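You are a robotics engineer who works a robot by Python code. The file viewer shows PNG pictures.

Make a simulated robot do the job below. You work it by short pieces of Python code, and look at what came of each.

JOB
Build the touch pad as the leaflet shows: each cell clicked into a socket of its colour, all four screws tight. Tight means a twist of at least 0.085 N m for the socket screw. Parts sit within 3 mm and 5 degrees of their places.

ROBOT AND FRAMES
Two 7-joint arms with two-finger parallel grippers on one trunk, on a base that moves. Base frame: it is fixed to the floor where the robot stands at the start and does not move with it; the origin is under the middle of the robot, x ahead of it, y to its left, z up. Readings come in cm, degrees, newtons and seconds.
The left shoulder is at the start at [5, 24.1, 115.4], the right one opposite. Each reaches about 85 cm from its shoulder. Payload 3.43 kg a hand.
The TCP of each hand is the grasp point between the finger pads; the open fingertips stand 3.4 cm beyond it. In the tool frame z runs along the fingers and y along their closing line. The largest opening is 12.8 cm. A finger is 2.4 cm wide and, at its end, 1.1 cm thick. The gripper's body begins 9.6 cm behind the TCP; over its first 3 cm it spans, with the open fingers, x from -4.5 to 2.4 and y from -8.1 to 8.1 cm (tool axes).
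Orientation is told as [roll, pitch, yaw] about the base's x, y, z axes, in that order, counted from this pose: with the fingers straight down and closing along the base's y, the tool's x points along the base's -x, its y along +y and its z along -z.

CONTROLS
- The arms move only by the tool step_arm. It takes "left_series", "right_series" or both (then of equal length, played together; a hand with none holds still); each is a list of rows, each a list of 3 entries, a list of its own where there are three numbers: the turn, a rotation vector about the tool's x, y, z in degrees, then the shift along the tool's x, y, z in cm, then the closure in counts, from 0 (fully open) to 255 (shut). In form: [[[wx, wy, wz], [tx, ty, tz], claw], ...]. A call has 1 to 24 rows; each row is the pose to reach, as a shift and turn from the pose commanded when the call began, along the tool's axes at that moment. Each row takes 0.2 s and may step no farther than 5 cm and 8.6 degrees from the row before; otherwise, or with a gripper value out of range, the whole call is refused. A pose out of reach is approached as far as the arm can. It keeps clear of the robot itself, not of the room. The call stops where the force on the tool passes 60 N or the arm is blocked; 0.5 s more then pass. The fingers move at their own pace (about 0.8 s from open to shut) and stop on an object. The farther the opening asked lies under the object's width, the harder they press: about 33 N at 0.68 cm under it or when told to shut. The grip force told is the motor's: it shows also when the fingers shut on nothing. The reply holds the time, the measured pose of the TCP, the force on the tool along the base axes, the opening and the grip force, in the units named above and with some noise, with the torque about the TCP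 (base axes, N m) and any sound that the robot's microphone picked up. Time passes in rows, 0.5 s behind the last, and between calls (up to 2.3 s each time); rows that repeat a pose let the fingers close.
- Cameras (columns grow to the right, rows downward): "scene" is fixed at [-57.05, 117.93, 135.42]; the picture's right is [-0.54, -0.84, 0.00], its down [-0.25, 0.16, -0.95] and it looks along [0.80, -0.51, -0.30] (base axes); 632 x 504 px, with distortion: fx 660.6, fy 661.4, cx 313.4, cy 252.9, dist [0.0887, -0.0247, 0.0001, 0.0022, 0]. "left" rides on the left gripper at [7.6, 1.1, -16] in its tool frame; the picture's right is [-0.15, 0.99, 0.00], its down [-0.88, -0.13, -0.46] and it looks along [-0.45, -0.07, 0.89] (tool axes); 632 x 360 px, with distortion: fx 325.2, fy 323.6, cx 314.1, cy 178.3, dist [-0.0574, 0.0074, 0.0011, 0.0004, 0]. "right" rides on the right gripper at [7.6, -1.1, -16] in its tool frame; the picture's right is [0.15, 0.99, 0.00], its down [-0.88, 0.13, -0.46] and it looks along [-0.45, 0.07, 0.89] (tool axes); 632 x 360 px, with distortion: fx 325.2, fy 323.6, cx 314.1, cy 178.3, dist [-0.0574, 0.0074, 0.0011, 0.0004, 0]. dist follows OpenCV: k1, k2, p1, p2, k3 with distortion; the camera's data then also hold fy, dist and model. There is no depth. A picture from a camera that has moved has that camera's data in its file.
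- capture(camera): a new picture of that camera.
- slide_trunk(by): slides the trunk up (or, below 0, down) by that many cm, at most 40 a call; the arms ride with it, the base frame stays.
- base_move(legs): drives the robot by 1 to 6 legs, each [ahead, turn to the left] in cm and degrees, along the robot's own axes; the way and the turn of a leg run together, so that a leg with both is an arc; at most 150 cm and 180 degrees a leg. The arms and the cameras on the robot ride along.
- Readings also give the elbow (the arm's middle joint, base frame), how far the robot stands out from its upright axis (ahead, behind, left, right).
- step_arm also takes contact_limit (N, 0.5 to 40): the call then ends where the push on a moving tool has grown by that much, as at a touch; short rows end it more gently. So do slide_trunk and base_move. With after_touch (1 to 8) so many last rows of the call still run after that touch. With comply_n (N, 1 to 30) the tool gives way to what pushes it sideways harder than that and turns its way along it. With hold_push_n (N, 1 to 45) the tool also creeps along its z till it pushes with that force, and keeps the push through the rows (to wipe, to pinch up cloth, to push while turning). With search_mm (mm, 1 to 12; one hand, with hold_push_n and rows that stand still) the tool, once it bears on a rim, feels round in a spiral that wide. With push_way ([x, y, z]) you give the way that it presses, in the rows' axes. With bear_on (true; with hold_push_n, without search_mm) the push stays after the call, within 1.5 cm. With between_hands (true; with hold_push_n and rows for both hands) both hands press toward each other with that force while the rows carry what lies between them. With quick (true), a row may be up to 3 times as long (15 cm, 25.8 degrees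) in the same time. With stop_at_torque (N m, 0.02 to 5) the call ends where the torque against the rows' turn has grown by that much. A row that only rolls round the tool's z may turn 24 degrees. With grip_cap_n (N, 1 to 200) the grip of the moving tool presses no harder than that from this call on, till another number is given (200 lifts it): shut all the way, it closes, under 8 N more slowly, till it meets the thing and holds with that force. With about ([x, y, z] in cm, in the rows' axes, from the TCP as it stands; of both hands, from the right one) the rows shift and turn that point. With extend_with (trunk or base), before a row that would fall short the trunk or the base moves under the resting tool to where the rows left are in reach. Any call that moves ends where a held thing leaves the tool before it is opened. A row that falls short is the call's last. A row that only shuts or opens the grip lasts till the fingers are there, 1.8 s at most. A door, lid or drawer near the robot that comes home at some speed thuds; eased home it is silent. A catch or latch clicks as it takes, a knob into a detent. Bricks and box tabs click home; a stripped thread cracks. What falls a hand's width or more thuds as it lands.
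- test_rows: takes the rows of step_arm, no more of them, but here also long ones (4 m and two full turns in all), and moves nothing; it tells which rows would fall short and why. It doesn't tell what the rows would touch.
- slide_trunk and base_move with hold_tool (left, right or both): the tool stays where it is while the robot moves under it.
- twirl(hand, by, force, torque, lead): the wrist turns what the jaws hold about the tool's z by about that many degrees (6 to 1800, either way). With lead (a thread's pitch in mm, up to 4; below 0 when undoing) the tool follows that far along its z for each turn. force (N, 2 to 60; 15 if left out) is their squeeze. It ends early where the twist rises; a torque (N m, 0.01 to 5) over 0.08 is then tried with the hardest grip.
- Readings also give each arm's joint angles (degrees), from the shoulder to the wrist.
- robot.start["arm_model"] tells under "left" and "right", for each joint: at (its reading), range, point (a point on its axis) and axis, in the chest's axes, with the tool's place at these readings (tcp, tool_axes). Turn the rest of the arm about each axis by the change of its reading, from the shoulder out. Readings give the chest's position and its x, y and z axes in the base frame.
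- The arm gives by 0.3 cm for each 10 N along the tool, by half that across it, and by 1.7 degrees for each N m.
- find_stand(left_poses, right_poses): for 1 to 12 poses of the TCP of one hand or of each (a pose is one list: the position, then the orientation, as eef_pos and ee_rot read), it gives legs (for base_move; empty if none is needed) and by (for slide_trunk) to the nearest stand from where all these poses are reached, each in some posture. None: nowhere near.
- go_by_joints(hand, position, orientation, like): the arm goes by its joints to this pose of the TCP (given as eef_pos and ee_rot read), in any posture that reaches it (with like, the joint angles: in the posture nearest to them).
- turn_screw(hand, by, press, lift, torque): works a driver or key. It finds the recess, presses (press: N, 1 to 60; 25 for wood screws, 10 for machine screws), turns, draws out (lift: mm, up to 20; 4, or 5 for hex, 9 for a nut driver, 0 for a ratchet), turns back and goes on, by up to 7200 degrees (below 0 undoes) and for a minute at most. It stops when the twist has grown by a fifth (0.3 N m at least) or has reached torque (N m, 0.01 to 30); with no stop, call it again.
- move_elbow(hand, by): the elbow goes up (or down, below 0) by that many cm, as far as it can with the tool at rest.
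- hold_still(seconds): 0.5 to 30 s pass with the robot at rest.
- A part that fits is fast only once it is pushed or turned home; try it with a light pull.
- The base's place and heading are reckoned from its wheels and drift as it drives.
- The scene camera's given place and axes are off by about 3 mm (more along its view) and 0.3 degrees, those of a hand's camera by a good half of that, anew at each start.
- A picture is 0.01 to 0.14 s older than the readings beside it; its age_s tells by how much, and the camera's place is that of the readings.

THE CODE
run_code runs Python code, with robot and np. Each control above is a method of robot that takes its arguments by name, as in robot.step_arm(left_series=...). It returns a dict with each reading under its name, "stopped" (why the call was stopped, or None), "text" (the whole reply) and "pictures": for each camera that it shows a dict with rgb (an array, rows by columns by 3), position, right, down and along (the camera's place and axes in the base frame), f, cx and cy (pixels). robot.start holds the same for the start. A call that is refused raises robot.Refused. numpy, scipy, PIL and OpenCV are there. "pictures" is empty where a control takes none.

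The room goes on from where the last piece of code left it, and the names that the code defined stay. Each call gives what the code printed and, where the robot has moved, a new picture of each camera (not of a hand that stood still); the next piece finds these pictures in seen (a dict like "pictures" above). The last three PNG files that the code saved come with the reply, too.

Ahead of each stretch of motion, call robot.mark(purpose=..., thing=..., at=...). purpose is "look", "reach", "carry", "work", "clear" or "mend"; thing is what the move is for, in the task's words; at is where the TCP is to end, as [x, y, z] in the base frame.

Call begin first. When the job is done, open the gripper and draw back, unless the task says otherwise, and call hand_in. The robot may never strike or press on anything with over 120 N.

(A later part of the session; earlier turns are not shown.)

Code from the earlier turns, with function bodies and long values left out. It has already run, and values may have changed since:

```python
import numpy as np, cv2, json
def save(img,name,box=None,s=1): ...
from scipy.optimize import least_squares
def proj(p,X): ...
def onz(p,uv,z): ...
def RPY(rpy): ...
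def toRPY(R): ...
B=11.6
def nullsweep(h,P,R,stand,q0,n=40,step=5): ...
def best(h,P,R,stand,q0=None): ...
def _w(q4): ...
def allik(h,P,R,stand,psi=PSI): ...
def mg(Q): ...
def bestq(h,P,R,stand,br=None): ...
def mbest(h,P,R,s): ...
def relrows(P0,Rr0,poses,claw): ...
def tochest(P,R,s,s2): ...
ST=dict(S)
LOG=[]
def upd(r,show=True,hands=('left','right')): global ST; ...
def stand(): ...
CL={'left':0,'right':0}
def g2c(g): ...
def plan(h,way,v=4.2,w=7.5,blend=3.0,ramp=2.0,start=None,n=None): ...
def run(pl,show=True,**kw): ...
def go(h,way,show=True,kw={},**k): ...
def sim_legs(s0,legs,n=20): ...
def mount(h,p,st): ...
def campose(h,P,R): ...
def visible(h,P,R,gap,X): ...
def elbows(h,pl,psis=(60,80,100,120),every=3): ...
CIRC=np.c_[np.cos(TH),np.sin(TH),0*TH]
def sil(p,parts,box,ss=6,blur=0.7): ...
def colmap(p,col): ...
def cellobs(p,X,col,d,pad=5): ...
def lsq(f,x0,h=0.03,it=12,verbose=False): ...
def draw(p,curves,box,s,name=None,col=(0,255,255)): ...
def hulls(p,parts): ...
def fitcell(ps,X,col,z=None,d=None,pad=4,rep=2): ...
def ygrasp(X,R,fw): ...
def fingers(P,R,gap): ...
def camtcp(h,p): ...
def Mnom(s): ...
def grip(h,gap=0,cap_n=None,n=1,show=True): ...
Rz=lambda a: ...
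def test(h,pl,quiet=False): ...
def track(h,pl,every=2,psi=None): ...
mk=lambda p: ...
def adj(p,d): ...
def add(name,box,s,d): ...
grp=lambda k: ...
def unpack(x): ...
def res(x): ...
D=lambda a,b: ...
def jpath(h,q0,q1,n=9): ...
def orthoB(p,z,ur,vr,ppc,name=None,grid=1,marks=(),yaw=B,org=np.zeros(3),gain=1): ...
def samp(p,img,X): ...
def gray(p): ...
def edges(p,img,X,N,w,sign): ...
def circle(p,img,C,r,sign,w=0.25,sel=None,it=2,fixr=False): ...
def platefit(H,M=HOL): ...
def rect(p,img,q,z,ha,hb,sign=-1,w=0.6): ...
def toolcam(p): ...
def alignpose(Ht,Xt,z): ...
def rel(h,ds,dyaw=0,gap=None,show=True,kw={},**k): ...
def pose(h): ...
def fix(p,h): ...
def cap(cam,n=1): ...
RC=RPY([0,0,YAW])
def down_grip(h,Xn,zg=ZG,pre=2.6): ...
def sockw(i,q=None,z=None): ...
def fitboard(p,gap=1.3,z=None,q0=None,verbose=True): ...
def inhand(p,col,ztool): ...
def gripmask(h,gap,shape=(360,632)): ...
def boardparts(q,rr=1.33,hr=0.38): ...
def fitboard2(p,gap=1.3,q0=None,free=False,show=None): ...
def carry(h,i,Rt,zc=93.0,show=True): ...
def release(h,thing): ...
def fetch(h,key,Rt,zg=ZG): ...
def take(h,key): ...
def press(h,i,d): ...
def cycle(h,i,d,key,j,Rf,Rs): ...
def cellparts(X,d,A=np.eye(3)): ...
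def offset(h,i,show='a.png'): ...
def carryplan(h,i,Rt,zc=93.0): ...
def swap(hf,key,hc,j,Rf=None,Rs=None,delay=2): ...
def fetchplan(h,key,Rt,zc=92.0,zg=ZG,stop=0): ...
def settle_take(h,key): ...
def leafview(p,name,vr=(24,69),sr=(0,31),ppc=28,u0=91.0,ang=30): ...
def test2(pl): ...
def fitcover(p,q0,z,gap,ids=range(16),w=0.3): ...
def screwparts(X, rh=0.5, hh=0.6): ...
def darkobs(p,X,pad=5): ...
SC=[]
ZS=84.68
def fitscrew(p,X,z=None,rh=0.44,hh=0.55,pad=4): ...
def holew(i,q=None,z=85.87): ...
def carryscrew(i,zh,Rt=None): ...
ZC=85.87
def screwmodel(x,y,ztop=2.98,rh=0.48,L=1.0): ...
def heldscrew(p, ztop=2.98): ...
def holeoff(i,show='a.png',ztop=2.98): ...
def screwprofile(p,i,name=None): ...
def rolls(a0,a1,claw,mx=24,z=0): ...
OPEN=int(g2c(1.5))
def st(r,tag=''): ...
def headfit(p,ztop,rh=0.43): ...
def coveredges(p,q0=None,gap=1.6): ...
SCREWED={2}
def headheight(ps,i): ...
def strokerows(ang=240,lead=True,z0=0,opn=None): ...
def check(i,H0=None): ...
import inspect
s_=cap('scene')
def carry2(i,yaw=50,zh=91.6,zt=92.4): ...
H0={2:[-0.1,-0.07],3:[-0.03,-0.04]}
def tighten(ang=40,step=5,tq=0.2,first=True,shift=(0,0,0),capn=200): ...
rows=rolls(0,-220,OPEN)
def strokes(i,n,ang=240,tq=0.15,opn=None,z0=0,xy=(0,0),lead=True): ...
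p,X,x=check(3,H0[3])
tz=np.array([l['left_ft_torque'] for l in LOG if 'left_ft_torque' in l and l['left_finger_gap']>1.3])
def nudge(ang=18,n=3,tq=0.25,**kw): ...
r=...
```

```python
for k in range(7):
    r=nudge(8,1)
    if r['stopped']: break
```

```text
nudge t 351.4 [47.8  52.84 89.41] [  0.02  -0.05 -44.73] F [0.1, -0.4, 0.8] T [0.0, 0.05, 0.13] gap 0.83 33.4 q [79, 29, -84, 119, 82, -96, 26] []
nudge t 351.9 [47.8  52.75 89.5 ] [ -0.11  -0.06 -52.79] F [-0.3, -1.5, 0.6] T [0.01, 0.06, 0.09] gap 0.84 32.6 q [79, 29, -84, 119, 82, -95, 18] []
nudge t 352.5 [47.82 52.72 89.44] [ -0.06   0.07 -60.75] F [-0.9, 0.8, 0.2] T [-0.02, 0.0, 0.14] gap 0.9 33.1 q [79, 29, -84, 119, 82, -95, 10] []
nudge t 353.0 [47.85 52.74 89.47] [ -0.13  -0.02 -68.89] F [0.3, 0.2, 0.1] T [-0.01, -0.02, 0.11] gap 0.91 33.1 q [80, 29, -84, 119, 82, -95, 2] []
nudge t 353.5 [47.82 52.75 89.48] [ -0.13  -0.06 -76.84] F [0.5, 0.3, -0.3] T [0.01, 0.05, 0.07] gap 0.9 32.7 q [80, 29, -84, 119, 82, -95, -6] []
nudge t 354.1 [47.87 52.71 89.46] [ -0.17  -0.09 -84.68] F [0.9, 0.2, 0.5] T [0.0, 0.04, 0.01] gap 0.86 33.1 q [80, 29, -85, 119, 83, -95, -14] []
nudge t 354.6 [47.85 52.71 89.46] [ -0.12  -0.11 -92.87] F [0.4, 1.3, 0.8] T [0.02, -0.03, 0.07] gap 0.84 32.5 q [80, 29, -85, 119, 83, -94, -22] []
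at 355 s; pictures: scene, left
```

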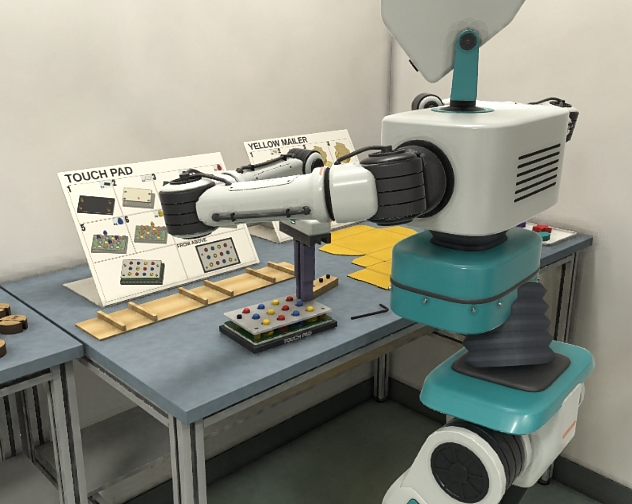

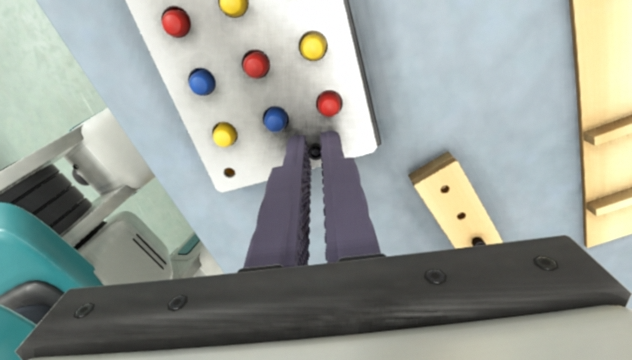

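```python
def toblock(k):
    P,R=pose('left'); robot.mark(purpose='clear',thing='screw',at=[P[0],P[1],92.0])
    if CL['left']>240: grip('left',1.45,show=False)
    p0=cap('left')
    T=np.r_[np.array(SC[k])[:2],90.6]; P,R=pose('left'); d=T-P; d[2]=0; L=np.linalg.norm(d); d/=L
    y0=toRPY(R)[2]; j7=ST['left_joint angles'][6]; dy=(-84.4-y0+180)%360-180
    if j7+dy>165: dy-=360
    if j7+dy<-165: dy+=360
    Rr=lambda f:RPY([0,0,y0+dy*f]); f1=min(0.3,20/max(abs(dy),1))
    way=[(P+[0,0,1.6],R,1.6),(np.r_[P[:2],92.6]+d*3,Rr(f1),2.0),(np.r_[(P+T)[:2]/2,92.6],Rr(0.55),2.3),(np.r_[T[:2],92.6]-d*2,Rr(0.93),2.6),(T,RC,2.6)]
    pl=plan('left',way,blend=1.4,v=3.0,w=8.0,ramp=3)
    if not test('left',pl,True): return
    robot.mark(purpose='reach',thing='screw',at=[T[0],T[1],87.7])
    r=run({'left':pl}); p=cap('left')
    X,e=fitscrew(p,np.r_[np.array(SC[k])[:2],ZS]); print('screw',X,e,'cam tcp',camtcp('left',p)[0],pose('left')[0])
    save(p['rgb'],'a.png',(220,60,420,200),5); return p0,p,X
pBR,p,X=toblock(2)
sA=cap('scene'); save(sA['rgb'],'b.png',(215,285,345,360),8)
```

```text
t 357.7 stopped: None ["left joints allow a turn about the tool's z of: [150.0, -200.0]", 'stops so far: 1'] base [17.19, 34.57, 18.7] chest [17.1, 34.52, 115.85]
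  left [59.25, 41.64, 90.55] [0.2, 0.0, -84.6] F [-0.4, 0.7, -0.7] T [-0.01, 0.0, -0.01] gap 2.52 0.1 q [83, 1, -85, 83, 82, -94, -22] elb [ 56.  57. 112.]
screw [59.19 41.58 84.68] 0.14 cam tcp [59.28 41.64 90.67] [59.26 41.64 90.61]
at 358 s; pictures: scene, left, a.png, b.png
```

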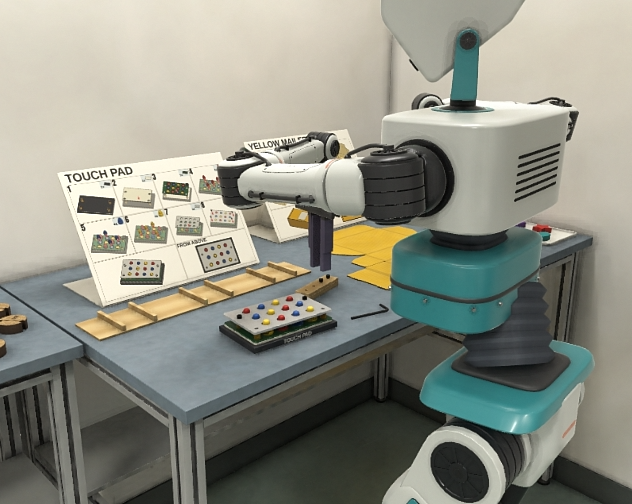

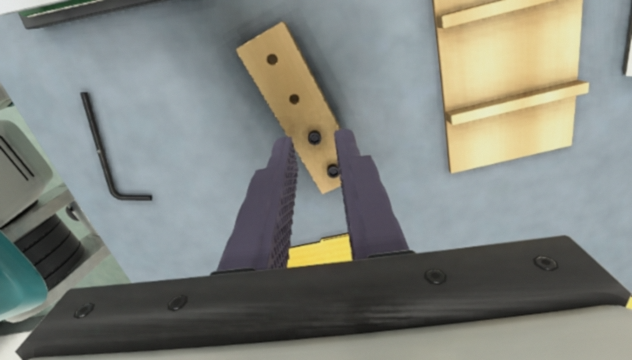

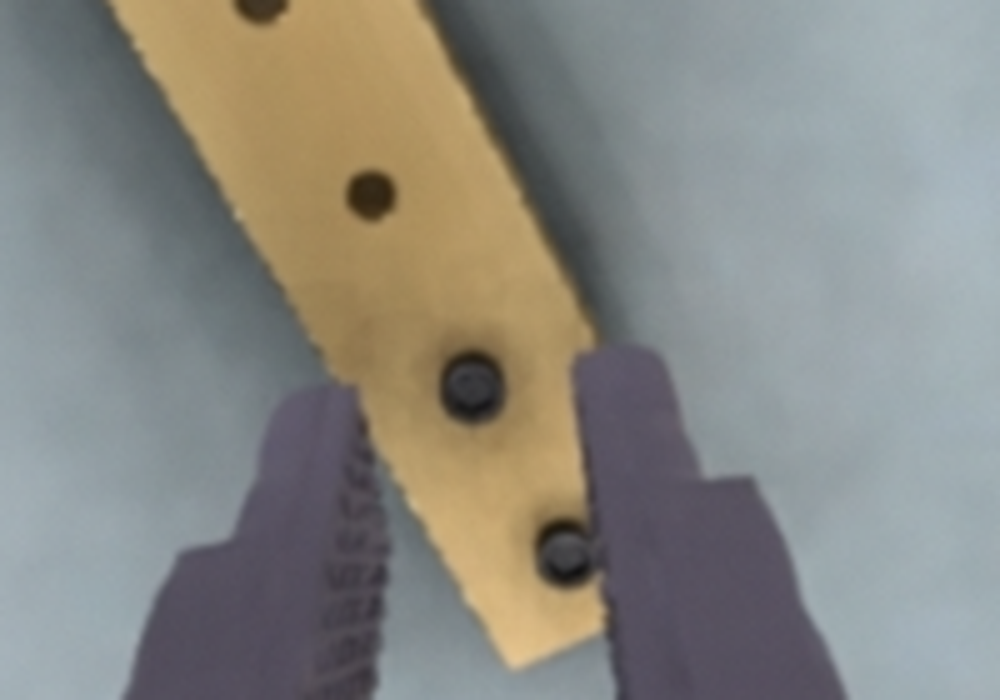

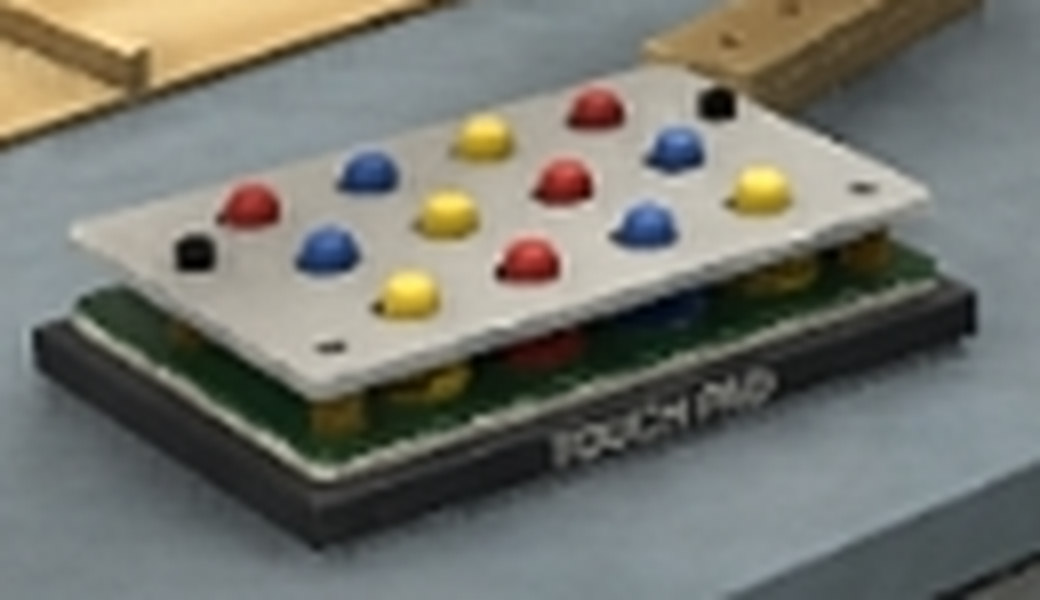

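```python
from scipy.ndimage import gaussian_filter
def cylmask(p,parts,box,ss=8,sig=0.6):
    m=np.zeros(((box[3]-box[1])*ss,(box[2]-box[0])*ss),np.uint8)
    for C,r_,z0,z1 in parts:
        pts=np.r_[CIRC*r_+[C[0],C[1],z0],CIRC*r_+[C[0],C[1],z1]]
        uv=(proj(p,pts)-box[:2]+0.5)*ss-0.5
        cv2.fillConvexPoly(m,cv2.convexHull(np.round(uv*16).astype(np.int32)),255,cv2.LINE_AA,4)
    m=gaussian_filter(m/255.,sig*ss); return m.reshape(box[3]-box[1],ss,box[2]-box[0],ss).mean((1,3))
def fitscene(p,C,hole=False,z=None):
    z=ZC if z is None else z
    uv=proj(p,np.r_[C[:2],z+(0 if hole else .3)]); u,v=np.round(uv).astype(int); g=gray(p)
    sub=g[v-4:v+5,u-4:u+5]; iy,ix=np.unravel_index(gaussian_filter(sub,1).argmin(),sub.shape); u+=ix-4; v+=iy-4
    box=np.array([u-4,v-4,u+4,v+5]); ob=g[box[1]:box[3],box[0]:box[2]]; C0=onz(p,np.array([u,v],float),z+(0 if hole else .3))
    def f(q):
        m=cylmask(p,[(q[:2],q[2],z,z+(0 if hole else q[3]))],box,sig=0.45); return (q[4]*(1-m)+q[5]*m-ob).ravel()
    s=least_squares(f,[C0[0],C0[1],0.42,0.55,np.percentile(ob,80),5],diff_step=None,x_scale=[.1,.1,.1,.1,10,10],loss='soft_l1',f_scale=8,jac=lambda q:np.stack([(f(q+d)-f(q-d))/(2*d.sum()) for d in np.diag([.03,.03,.02,.02,1,1])],1))
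    return s.x,np.median(abs(s.fun))
for i in (2,3): print(i,holew(i),fitscene(sA,holew(i)))
print('hole BR',fitscene(s_,holew(3),True))
for i in (0,1): print('hole',i,holew(i),fitscene(sA,holew(i),True))
```

```text
2 [46.33 68.2  85.87] (array([ 46.41,  68.07,   0.45,   0.54, 166.99,   8.25]), np.float64(5.976099392092074))
3 [47.8  52.87 85.87] (array([ 48.03,  52.62,   0.45,   0.87, 176.64,  14.18]), np.float64(8.683226951212873))
hole BR (array([ 48.42,  49.51,   1.79,   1.08, 121.45,  63.65]), np.float64(12.610549135369496))
hole 0 [40.36 67.63 85.87] (array([ 40.55,  67.53,  -0.29,   0.69, 183.8 ,  43.18]), np.float64(3.8570380333021745))
hole 1 [41.83 52.3  85.87] (array([ 38.82,  53.86,   1.22,  -1.56, 176.03,  42.72]), np.float64(16.365604631160096))
at 358 s; pictures: none, as the robot has not moved
```

```python
np.set_printoptions(linewidth=200)
print(gray(sA)[293:302,300:309].round().astype(int)); print(gray(s_)[293:302,300:309].round().astype(int)); print(gray(sA)[312:321,235:244].round().astype(int))
for nm,box,C,hole,pp in (('BR',np.array([301,295,308,302]),holew(3),False,sA),('BRhole',np.array([301,296,308,302]),holew(3),True,s_),('BL',np.array([235,313,244,321]),holew(2),False,sA)):
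    ob=gray(pp)[box[1]:box[3],box[0]:box[2]]; C0=onz(pp,np.array([(box[0]+box[2]-1)/2,(box[1]+box[3]-1)/2]),ZC+(0 if hole else .25))
    def f(q):
        m=cylmask(pp,[(q[:2],q[2],ZC,ZC+(0 if hole else q[3]))],box,sig=0.35); return np.r_[(q[4]*(1-m)+q[5]*m-ob).ravel(),(q[2]-0.37)*500*hole,(q[3]-.55)*hole]
    s=least_squares(f,[C0[0],C0[1],0.42,0.55,np.percentile(ob,80),5],x_scale=[.1,.1,.1,.1,10,10],loss='soft_l1',f_scale=8,jac=lambda q:np.stack([(f(q+d)-f(q-d))/(2*d.sum()) for d in np.diag([.03,.03,.02,.02,1,1])],1))
    print(nm,s.x,np.median(abs(s.fun)))
```

```text
[[134  91  87  95  94 109 126 138 133]
 [170 160 129  98  91  93 100 101  95]
 [172 181 181 174 118 100 111  98  90]
 [172 177 126  70  23  22  59 109  97]
 [172 176  77  16  11   8  29 154 135]
 [174 172  74   7   8   4  26 169 174]
 [172 173  93  29  20  29  46 166 175]
 [177 182 176 149 127 149 172 181 179]
 [134 141 170 183 182 178 179 182 183]]
[[111  82  73  79  85 104 123 136 128]
 [165 159 122  86  87  89  88  92  88]
 [169 174 177 171 121  94  81  86  84]
 [169 172 175 181 186 165 128 105  91]
 [170 174 178 180 187 188 190 175 143]
 [177 180 184 178 194 185 194 195 195]
 [182 183 125  64  70  81 159 189 192]
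 [186 193 185 183 160 180 193 189 189]
 [137 145 182 191 187 188 190 189 189]]
[[174 173 170 169 170 170 164  63  65]
 [170 173 175 179 181 173 170 137 123]
 [170 178 161  99  84  90 137 160 149]
 [174 148  51  16  13  19  68 153 158]
 [173 140  29  20  26  19  46 145 150]
 [163 144  35   7   9   3  38 136 145]
 [158 138  54  21  21  24  73 145 147]
 [165 162 145 146 147 151 152 151 151]
 [161 162 153 156 158 159 157 157 157]]
BR [ 48.04  52.62   0.46   0.58 179.33  10.13] 4.1176556999547245
BRhole [ 48.    52.76   0.36   0.55 186.    54.63] 8.658560763952295
BL [ 46.43  68.07   0.44   0.54 160.83  11.69] 5.178460325150665
at 358 s; pictures: none, as the robot has not moved
```

```python
def down2screw(p,X,bias=-0.1):
    Pc,Rc=camtcp('left',p); P,R=pose('left')
    d=np.r_[X[:2]-Pc[:2],87.69-P[2]]+RC@np.array([bias,0,0])
    r=run({'left':plan('left',[(P+[d[0],d[1],-1.0],RC,2.2),(P+d,RC,1.8)],v=1.0,ramp=2,blend=0.6)})
    p=cap('left'); X2,e=fitscrew(p,np.r_[X[:2],ZS]); Pc,Rc=camtcp('left',p); t=Rc.T@(X2-Pc); print(X2,e,Pc,'in tool',t,'rim',headfit(p,3.0))
    save(p['rgb'],'a.png',(260,100,380,190),8); return t
t=down2screw(p,X)
```

```text
t 359.3 stopped: None ["left joints allow a turn about the tool's z of: [150.0, -200.0]", 'stops so far: 1'] base [17.19, 34.57, 18.7] chest [17.15, 34.61, 115.54]
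  left [59.11, 41.61, 87.76] [0.1, 0.1, -84.2] F [-0.4, -0.2, 0.6] T [0.01, 0.01, 0.03] gap 1.79 0.0 q [82, 0, -88, 82, 81, -91, -21] elb [ 56.  57. 111.]
[59.27 41.58 84.68] 0.16 [59.21 41.49 87.67] in tool [0.08 0.05 2.99] rim (array([-0.01,  0.05,  3.05]), np.float64(0.00764582113988177))
at 359 s; pictures: scene, left, a.png
```

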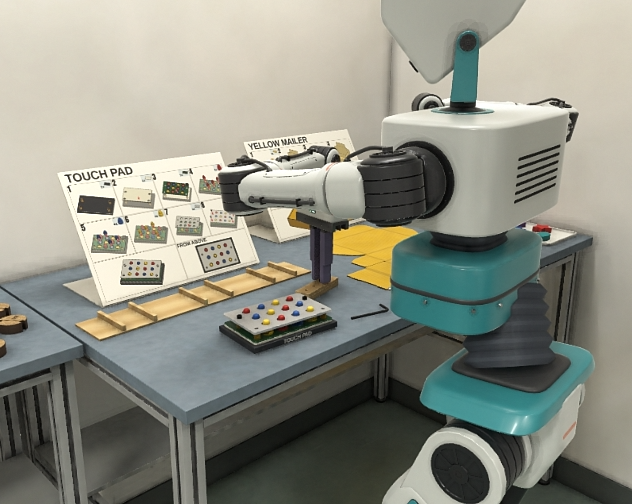

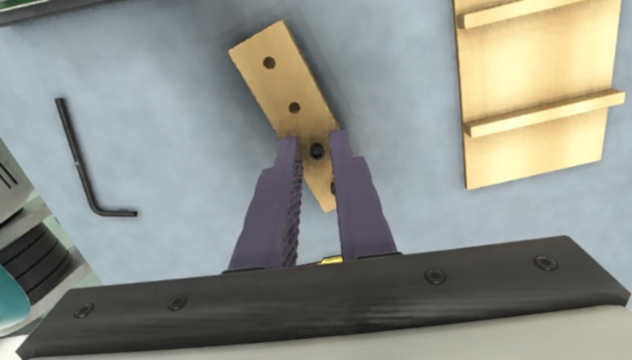

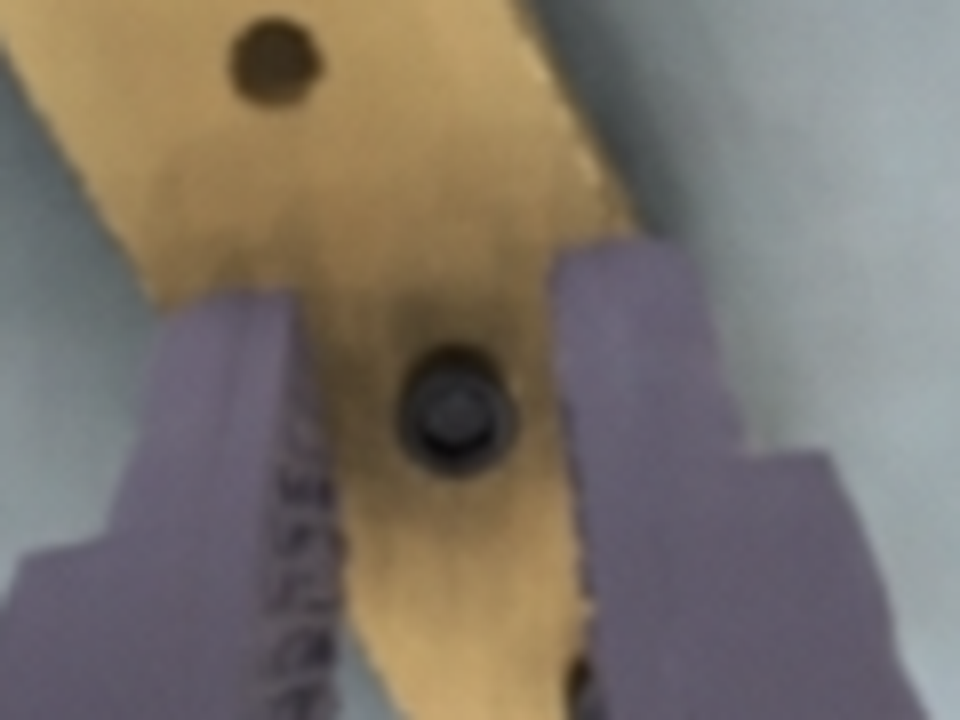

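```python
def pinch(t):
    sh=[0,float(np.clip(t[1]+0.03,-.15,.15)),0]
    r=robot.step_arm(left_series=[[[0,0,0],sh,CL['left']]]+[[[0,0,0],sh,255]]*3,grip_cap_n=25); CL['left']=255; st(r,'pinch'); return r
r=pinch(t)
if 0.7<r['left_finger_gap']<1.0:
    r=carry2(1,yaw=88)
    off=holeoff(1,'a.png',3.05)
    p=cap('left'); print(coveredges(p)); print(headfit(p,3.05))
```

```text
pinch t 360.6 [59.23 41.44 87.59] [  0.03   0.13 -84.21] F [1.0, -0.1, -0.8] T [-0.02, 0.02, -0.01] gap 0.88 22.9 q [82, 0, -88, 82, 81, -91, -22] []
25 [[ 59.23  41.44  87.99 -82.69]
 [ 59.21  41.45  89.13 -78.12]
 [ 59.    41.58  90.16 -70.5 ]
 [ 58.75  41.73  91.01 -62.88]
 [ 58.43  41.94  91.72 -55.26]
 [ 57.85  42.3   91.96 -47.64]
 [ 57.26  42.67  92.18 -40.02]
 [ 56.62  43.07  92.38 -32.4 ]]
t 366.5 stopped: None ["left joints allow a turn about the tool's z of: [340.0, 0.0]", 'stops so far: 1'] base [17.19, 34.57, 18.7] chest [17.15, 34.55, 115.93]
  left [41.96, 52.5, 91.67] [0.0, 0.1, 87.6] F [-0.2, 0.1, -1.1] T [-0.02, -0.01, -0.02] gap 0.88 23.6 q [79, 32, -81, 132, 85, -98, 168] elb [ 50.  73. 111.]
screw x 0.11 hole [41.85 52.15 85.87] 0.32 0.005 off [-0.01 -0.13 -1.05] tilt [-0.01  0.08 87.66]
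(array([-112.62, -270.13,    5.46,    0.03]), 76, [], 0.002)
(array([ 0.05, -0.04,  3.1 ]), np.float64(0.011401778265187568))
at 366 s; pictures: scene, left, a.png
```

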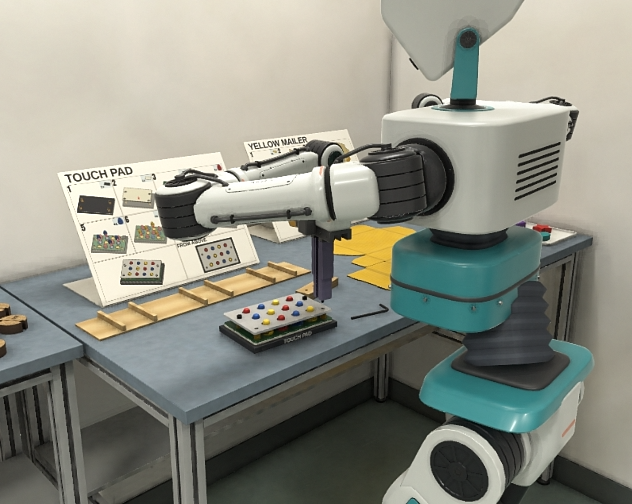

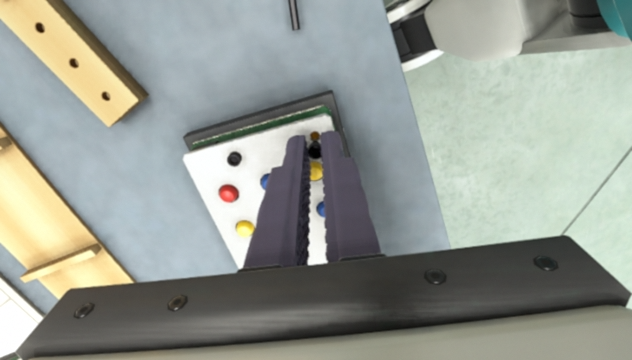

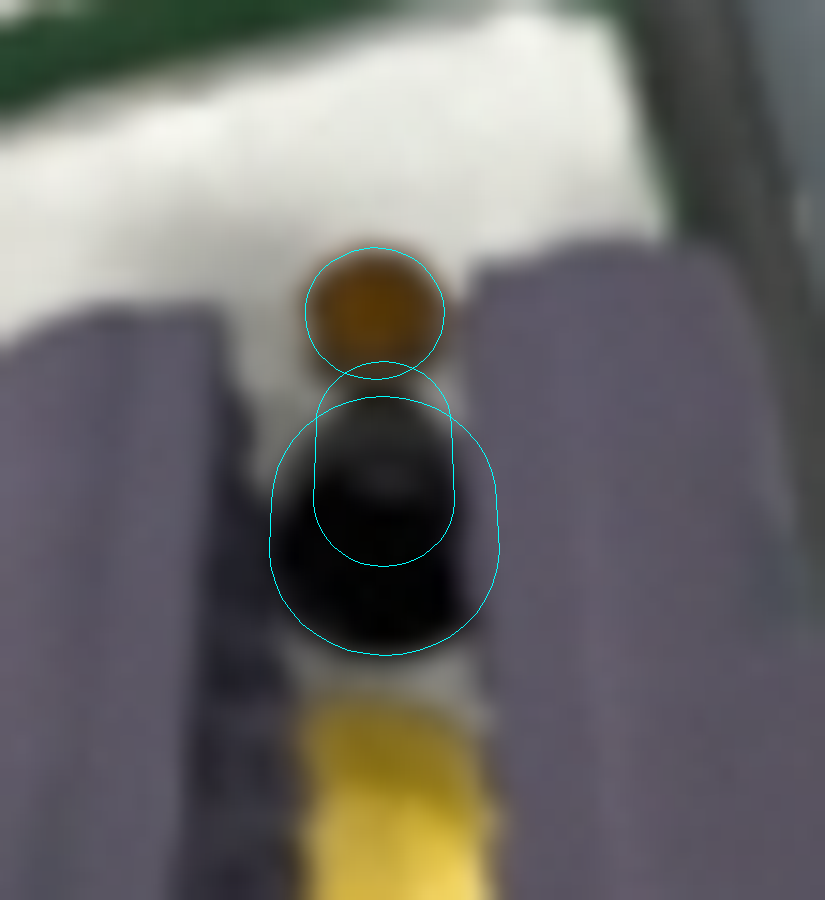

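```python
P0=pose('left')[0]
r=rel('left',[[-0.06,-0.18,-0.4]],v=0.3,ramp=1,dyaw=-3)
print(pose('left')[0]-P0)
def holeoff2(i,xs,ys=-0.04,ztop=3.05,lim=-0.1):
    p=cap('left'); P,R=camtcp('left',p); ax=R@np.array([1.,0,0]); tip=P+R@[xs,ys,ztop+1.5]
    C=np.r_[tip[:2],ZC]
    C,r_,e=circle(p,gray(p),C,0.335,1,0.25,sel=lambda N:N@ax>lim,it=3,fixr=True)
    off=Rz(-B)@(C-tip); print('hole',C,round(e,3),'off',off)
    draw(p,hulls(p,[a@R.T+P for a in screwmodel(xs,ys,ztop)])+[CIRC*0.335+C],(290,115,345,175),15,'a.png'); return off
off=holeoff2(1,0.07)
```

```text
t 367.4 stopped: None ["left joints allow a turn about the tool's z of: [330.0, -10.0]", 'stops so far: 1'] base [17.19, 34.57, 18.7] chest [17.15, 34.55, 115.93]
  left [41.75, 52.17, 91.38] [0.0, 0.1, 84.9] F [-0.4, 0.3, -0.4] T [-0.01, -0.02, -0.01] gap 0.88 23.3 q [79, 31, -82, 132, 84, -98, 166] elb [ 51.  73. 111.]
[-0.14 -0.16 -0.25]
hole [41.88 52.35 85.87] 0.004 off [ 0.08  0.   -0.95]
at 367 s; pictures: scene, left, a.png
```

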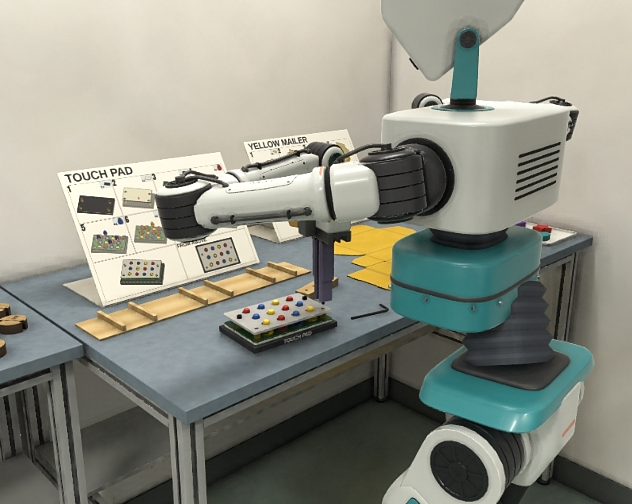

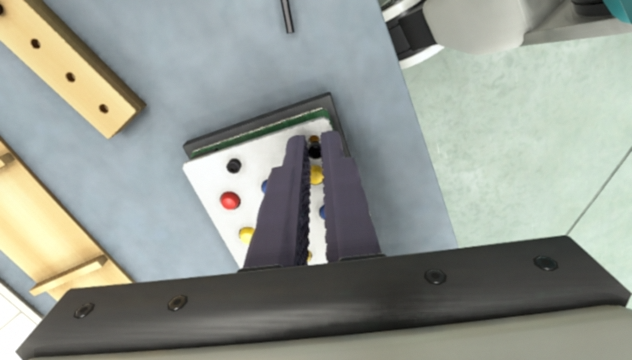

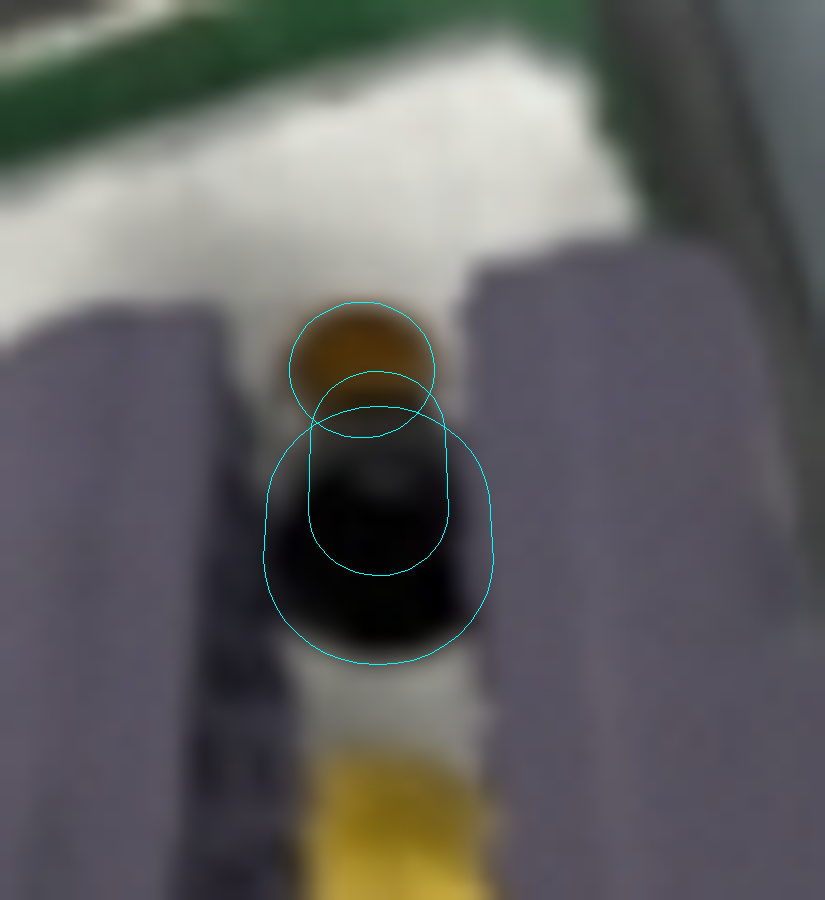

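```python
P0=pose('left')[0]
r=rel('left',[[0.05,-0.03,-0.4],[0.05,-0.03,-1.8]],kw=dict(contact_limit=3),v=0.3,ramp=1,blend=0.2)
print(pose('left')[0]-P0)
SCREWED.add(1)
p=cap('left'); print(headfit(p,3.05),pose('left')[0][2]-3.4-ZC); save(p['rgb'],'a.png',(260,100,380,190),8)
```

```text
t 369.4 stopped: stopped in row 8 (left hand): the force on the tool changed by as much as was asked; the commanded pose now lies on the row's line, as far along as the tool got ["left joints allow a turn about the tool's z of: [330.0, -10.0]", 'stops so far: 1', "stopped in row 8 (left hand): the force on the tool changed by as much as was asked; the commanded pose now lies on the row's line, as far along as the tool got"] base [17.19, 34.57, 18.7] chest [17.14, 34.55, 115.93]
  left [41.75, 52.25, 89.93] [-0.1, 0.2, 84.9] F [0.6, 0.3, 0.2] T [0.0, 0.01, 0.02] gap 0.88 23.9 q [77, 31, -84, 132, 82, -97, 165] elb [ 51.  73. 110.]
[-0.   -0.07 -1.42]
(array([ 0.05, -0.04,  3.1 ]), np.float64(0.0074981649024674635)) 0.6854578282101187
at 369 s; pictures: scene, left, a.png
```

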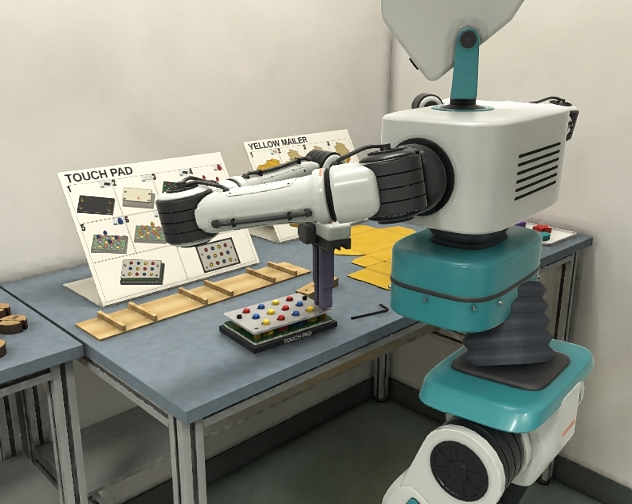

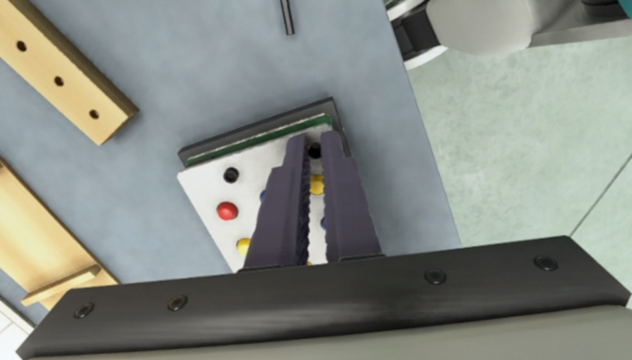

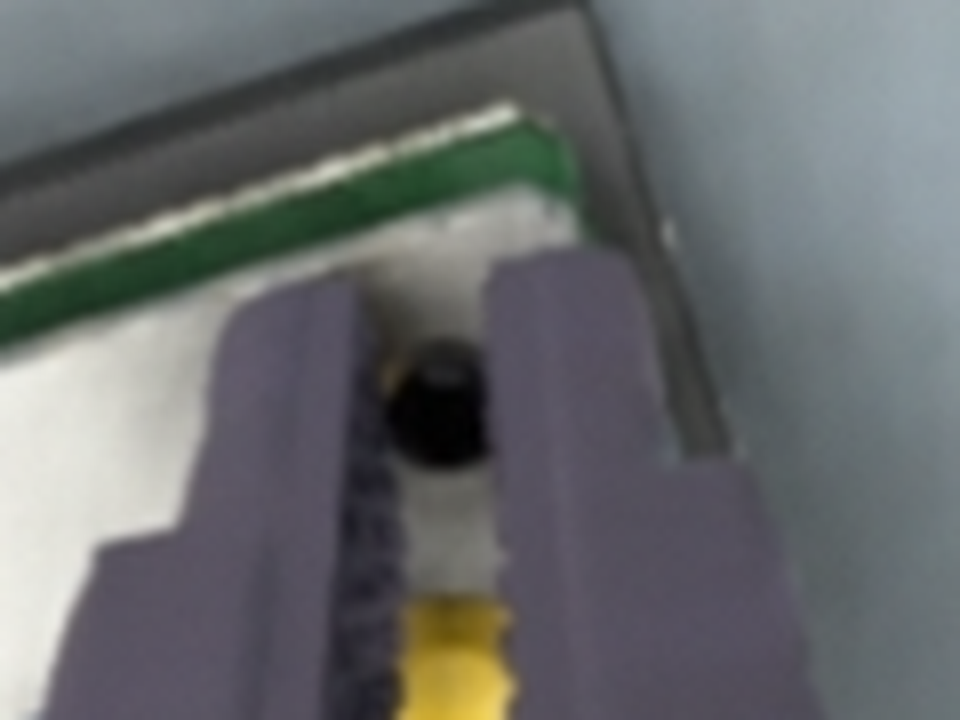

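```python
src=inspect.getsource(coveredges).replace("(x[3]-1)*3,(x[2]-CQ[2])*0.05","(x[3]-1)*(3 if len(hol) else 25),(x[2]-5.3)*0.1"); exec(src)
PITCH=0.1
def frontrows(ang,lift,z0=0,lead=True,close=True,xy=(0,0),z1=0):
    dz=PITCH*ang/360 if lead else 0; x,y=map(float,xy)
    a=rolls(0,ang,255)
    for r_ in a: r_[1]=[x,y,z0+dz*r_[0][2]/ang]
    b=rolls(ang,0,OPEN)
    for r_ in b:
        t=r_[0][2]; f=min(1,(ang-t)/55,t/48); r_[1]=[x,y,z0+dz+z1*(1-t/ang)-lift*f]
    return ([[[0,0,0],[x,y,z0],255]] if close else [])+a+[[[0,0,float(ang)],[x,y,z0+dz],OPEN]]+b
def fstrokes(i,n,ang=220,tq=0.1,z0=0,z1=0,xy=(0,0),lead=True,capn=15):
    for k in range(n):
        tips=pose('left')[0][2]-3.4-ZC; lift=max(0,1.0-tips+0.07+(z0 if k==0 else 0))
        rows=frontrows(ang,lift,z0 if k==0 else 0,lead and tips>0.24,CL['left']<250,xy if k==0 else (0,0),z1 if k==0 else 0)
        try: r=robot.step_arm(left_series=rows,stop_at_torque=tq,grip_cap_n=capn)
        except robot.Refused as e:
            print('refused',e); r=robot.step_arm(left_series=rows,stop_at_torque=tq,grip_cap_n=capn,quick=True)
        st(r,f'stroke{k}'); p,X,x=check(i,H0[i])
        if r['stopped']: CL['left']=255; break
        CL['left']=rows[-1][2]
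    save(p['rgb'],'a.png',(260,100,380,190),8); return r
H0[1]=[-0.02,-0.07]; H0[0]=[-0.08,-0.07]
p,X,x=check(1,H0[1])
print(np.round([[r_[0][2],r_[1][2],r_[2]] for r_ in frontrows(220,0.4,0.05,True,False)],2).T)
robot.mark(purpose='work',thing='screw',at=list(pose('left')[0]))
r=fstrokes(1,1,z0=0.05,z1=0.05,tq=0.15)
```

```text
cover [46.02 52.67  5.23  1.  ] tips over cover 0.71 by reading 0.69 inhand [ 0.05 -0.04] loc [0.1  7.93] H 18.54
[[ 11.98  33.76  55.54  77.33  99.11 120.89 142.67 164.46 186.24 208.02 220.   220.   208.02 186.24 164.46 142.67 120.89  99.11  77.33  55.54  33.76  11.98   0.  ]
 [  0.05   0.06   0.07   0.07   0.08   0.08   0.09   0.1    0.1    0.11   0.11   0.11   0.02  -0.13  -0.29  -0.29  -0.29  -0.29  -0.29  -0.29  -0.17   0.01   0.11]
 [255.   255.   255.   255.   255.   255.   255.   255.   255.   255.   255.   225.   225.   225.   225.   225.   225.   225.   225.   225.   225.   225.   225.  ]]
refused row 22 steps farther than a row can; nothing moved
stroke0 t 374.6 [41.81 52.18 89.73] [-0.18  0.16 85.22] F [0.4, 0.0, 0.5] T [0.0, -0.02, 0.02] gap 1.49 0.0 q [78, 32, -84, 132, 82, -96, 166] []
  cover [45.3  60.42  5.3   1.  ] tips over cover 0.52 by reading 0.46 inhand [-0.04 -0.03] loc [0.09 0.19] H 0.68
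at 375 s; pictures: scene, left, a.png
```

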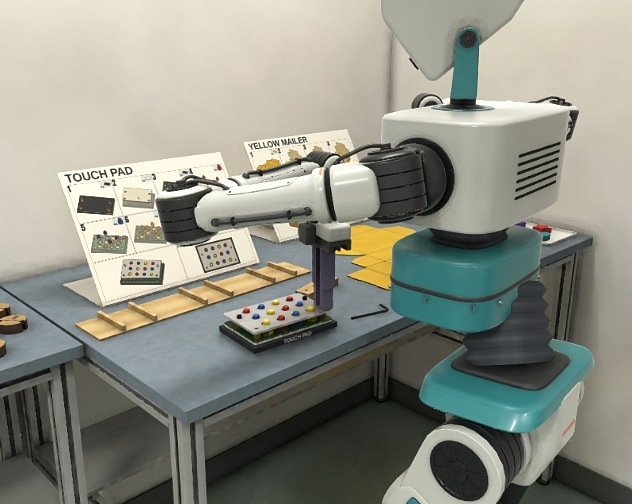

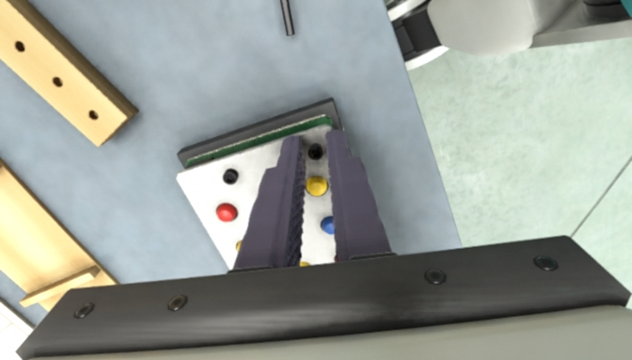

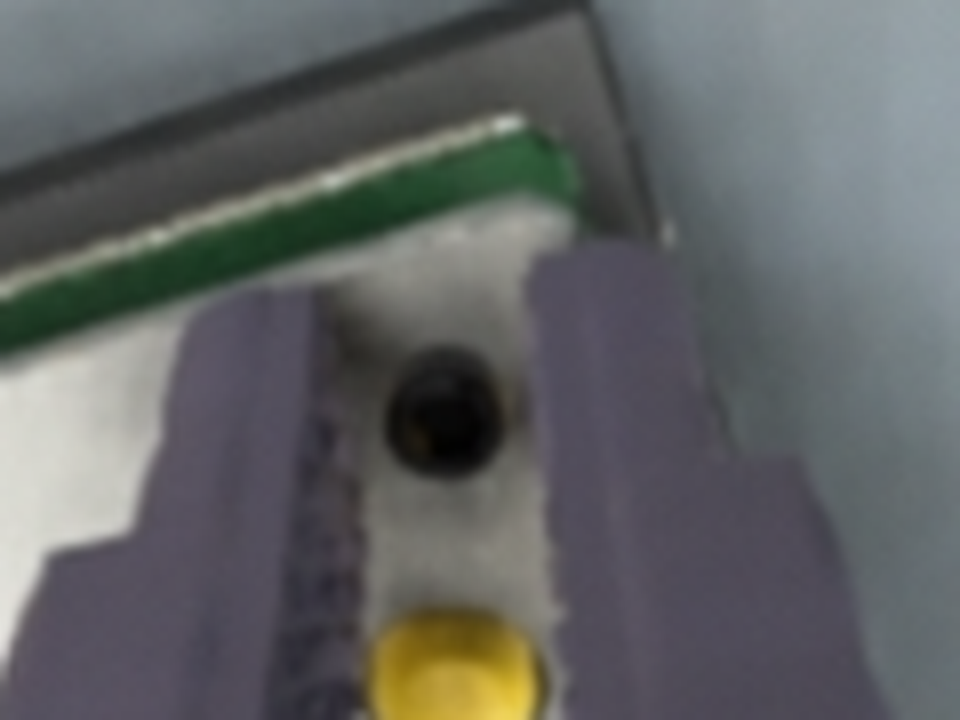

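```python
def relH(p,i):
    """head's far rim against the near foot of the neighbouring dome: grows as the head sinks"""
    P,R=camtcp('left',p); X,e=headfit(p,3.05); Xw=P+R@X; d=Xw-p['position']; Xc=p['position']+d*(ZC-p['position'][2])/d[2]
    a=np.array([0.8,2.6 if i==1 else -2.6,0])@Rz(5.3).T; D=np.r_[(P+R@[0,0,3.4])[:2],ZC]+a; ax=(p['position']-D)*[1,1,0]; ax/=np.linalg.norm(ax)
    rgb=p['rgbf']; sat=rgb[...,0]-rgb[...,2]
    C,r_,e=circle(p,sat,D,0.62,-1,0.3,sel=lambda N:N@ax>0.6,it=3,fixr=True)
    v=(C-Xc-a); dl=d/-d[2]; return round(float(-(v[:2]@dl[:2])/(dl[:2]@dl[:2])),2),v[:2]
def fstrokes(i,n,ang=220,tq=0.1,z0=0,z1=0,xy=(0,0),lead=True,capn=15):
    for k in range(n):
        tips=pose('left')[0][2]-3.4-ZC; lift=max(0,1.0-tips+0.07+(z0 if k==0 else 0))
        rows=frontrows(ang,lift,z0 if k==0 else 0,lead and tips>0.26,CL['left']<250,xy if k==0 else (0,0),z1 if k==0 else 0)
        r=robot.step_arm(left_series=rows,stop_at_torque=tq,grip_cap_n=capn,quick=True)
        st(r,f'stroke{k}'); p=cap('left'); print('   tips',round(pose('left')[0][2]-3.4-ZC,2),'inhand',headfit(p,3.05)[0][:2],'H',relH(p,i))
        if r['stopped']: CL['left']=255; break
        CL['left']=rows[-1][2]
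    save(p['rgb'],'a.png',(260,100,380,190),8); return r
print(relH(cap('left'),1))
r=fstrokes(1,3,tq=0.12)
```

```text
(1.11, array([-0.11, -0.45]))
stroke0 t 380.9 [41.78 52.22 89.76] [-0.1  -0.15 85.21] F [-0.6, 0.9, 0.4] T [-0.01, -0.02, 0.01] gap 1.49 0.1 q [79, 31, -85, 132, 82, -96, 166] []
   tips 0.49 inhand [ 0.03 -0.01] H (0.99, array([-0.15, -0.39]))
stroke1 t 387.0 [41.85 52.21 89.68] [-0.16  0.07 85.3 ] F [-0.7, 0.2, 0.3] T [0.02, 0.03, 0.02] gap 1.49 0.0 q [80, 32, -86, 132, 82, -94, 166] []
   tips 0.41 inhand [-0.06 -0.02] H (1.0, array([-0.05, -0.42]))
stroke2 t 392.8 [41.85 52.29 89.72] [ 0.06  0.05 85.22] F [-1.0, -0.1, 0.2] T [0.03, 0.04, -0.01] gap 1.53 0.0 q [82, 32, -88, 131, 83, -92, 166] []
   tips 0.45 inhand [0.04 0.03] H (0.87, array([-0.12, -0.34]))
at 393 s; pictures: scene, a.png
```

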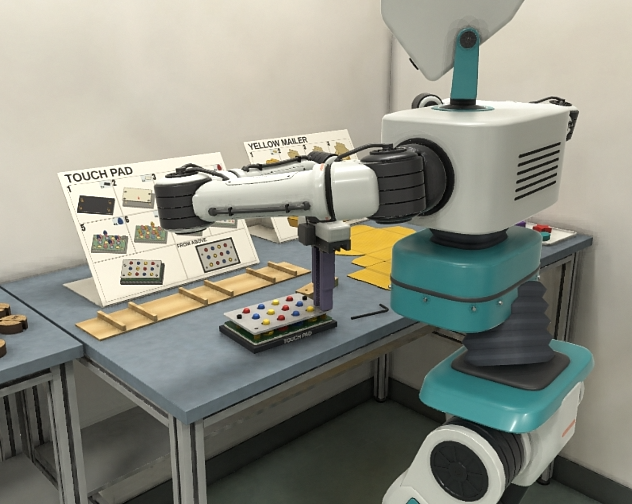

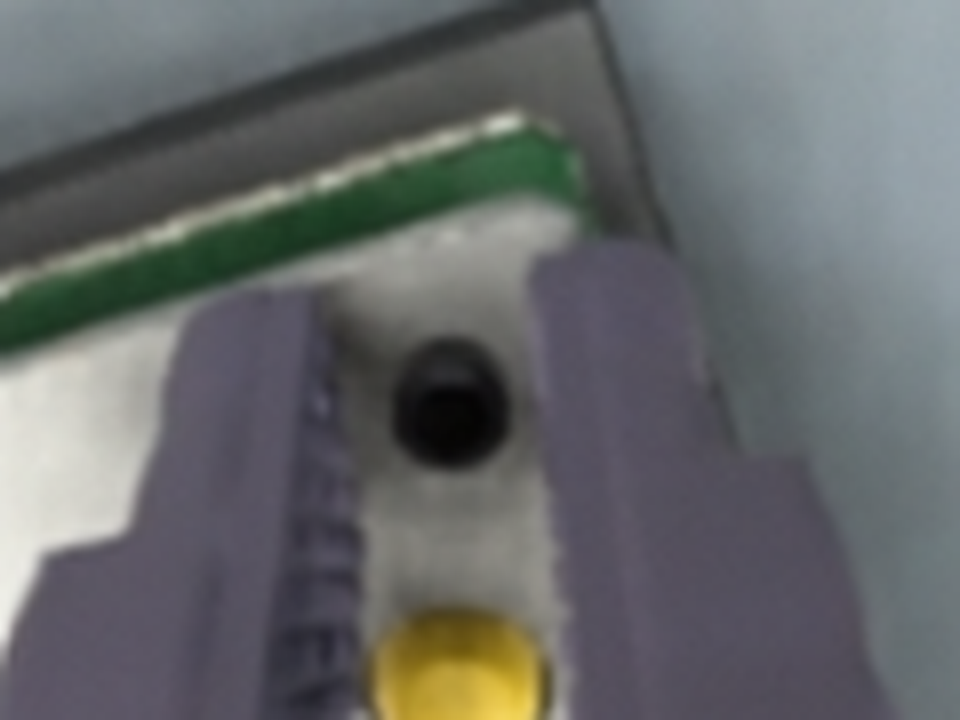

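```python
r=fstrokes(1,2,tq=0.12,z0=0.08,xy=(0.04,0.04))
if not r['stopped']:
    r=fstrokes(1,1,tq=0.12,capn=200)
```

```text
stroke0 t 398.9 [41.8  52.22 89.37] [ 0.14 -0.07 85.04] F [-0.1, 0.1, -1.0] T [0.0, 0.0, 0.03] gap 1.49 0.0 q [82, 32, -89, 131, 83, -92, 166] []
   tips 0.1 inhand [-0.1  -0.07] H (0.88, array([-0.09, -0.36]))
stroke1 t 405.0 [41.95 52.25 89.55] [ 0.09 -0.16 85.13] F [0.3, -0.8, -0.4] T [0.0, 0.05, -0.01] gap 1.49 0.1 q [85, 31, -92, 131, 84, -90, 166] []
   tips 0.28 inhand [0.03 0.  ] H (0.76, array([-0.1, -0.3]))
stroke0 t 407.8 [41.93 52.19 89.45] [  0.09  -0.11 -67.89] F [0.5, -0.1, -0.1] T [0.01, 0.02, 0.0] gap 0.82 33.5 q [89, 31, -96, 131, 85, -86, 14] ['stopped in row 10 (left hand): the torque grew by the amount asked; the commanded pose is now the measured one']
   tips 0.18 inhand [ 0.08 -0.03] H (3.22, array([-0.24,  1.31]))
at 408 s; pictures: scene, left, a.png
```

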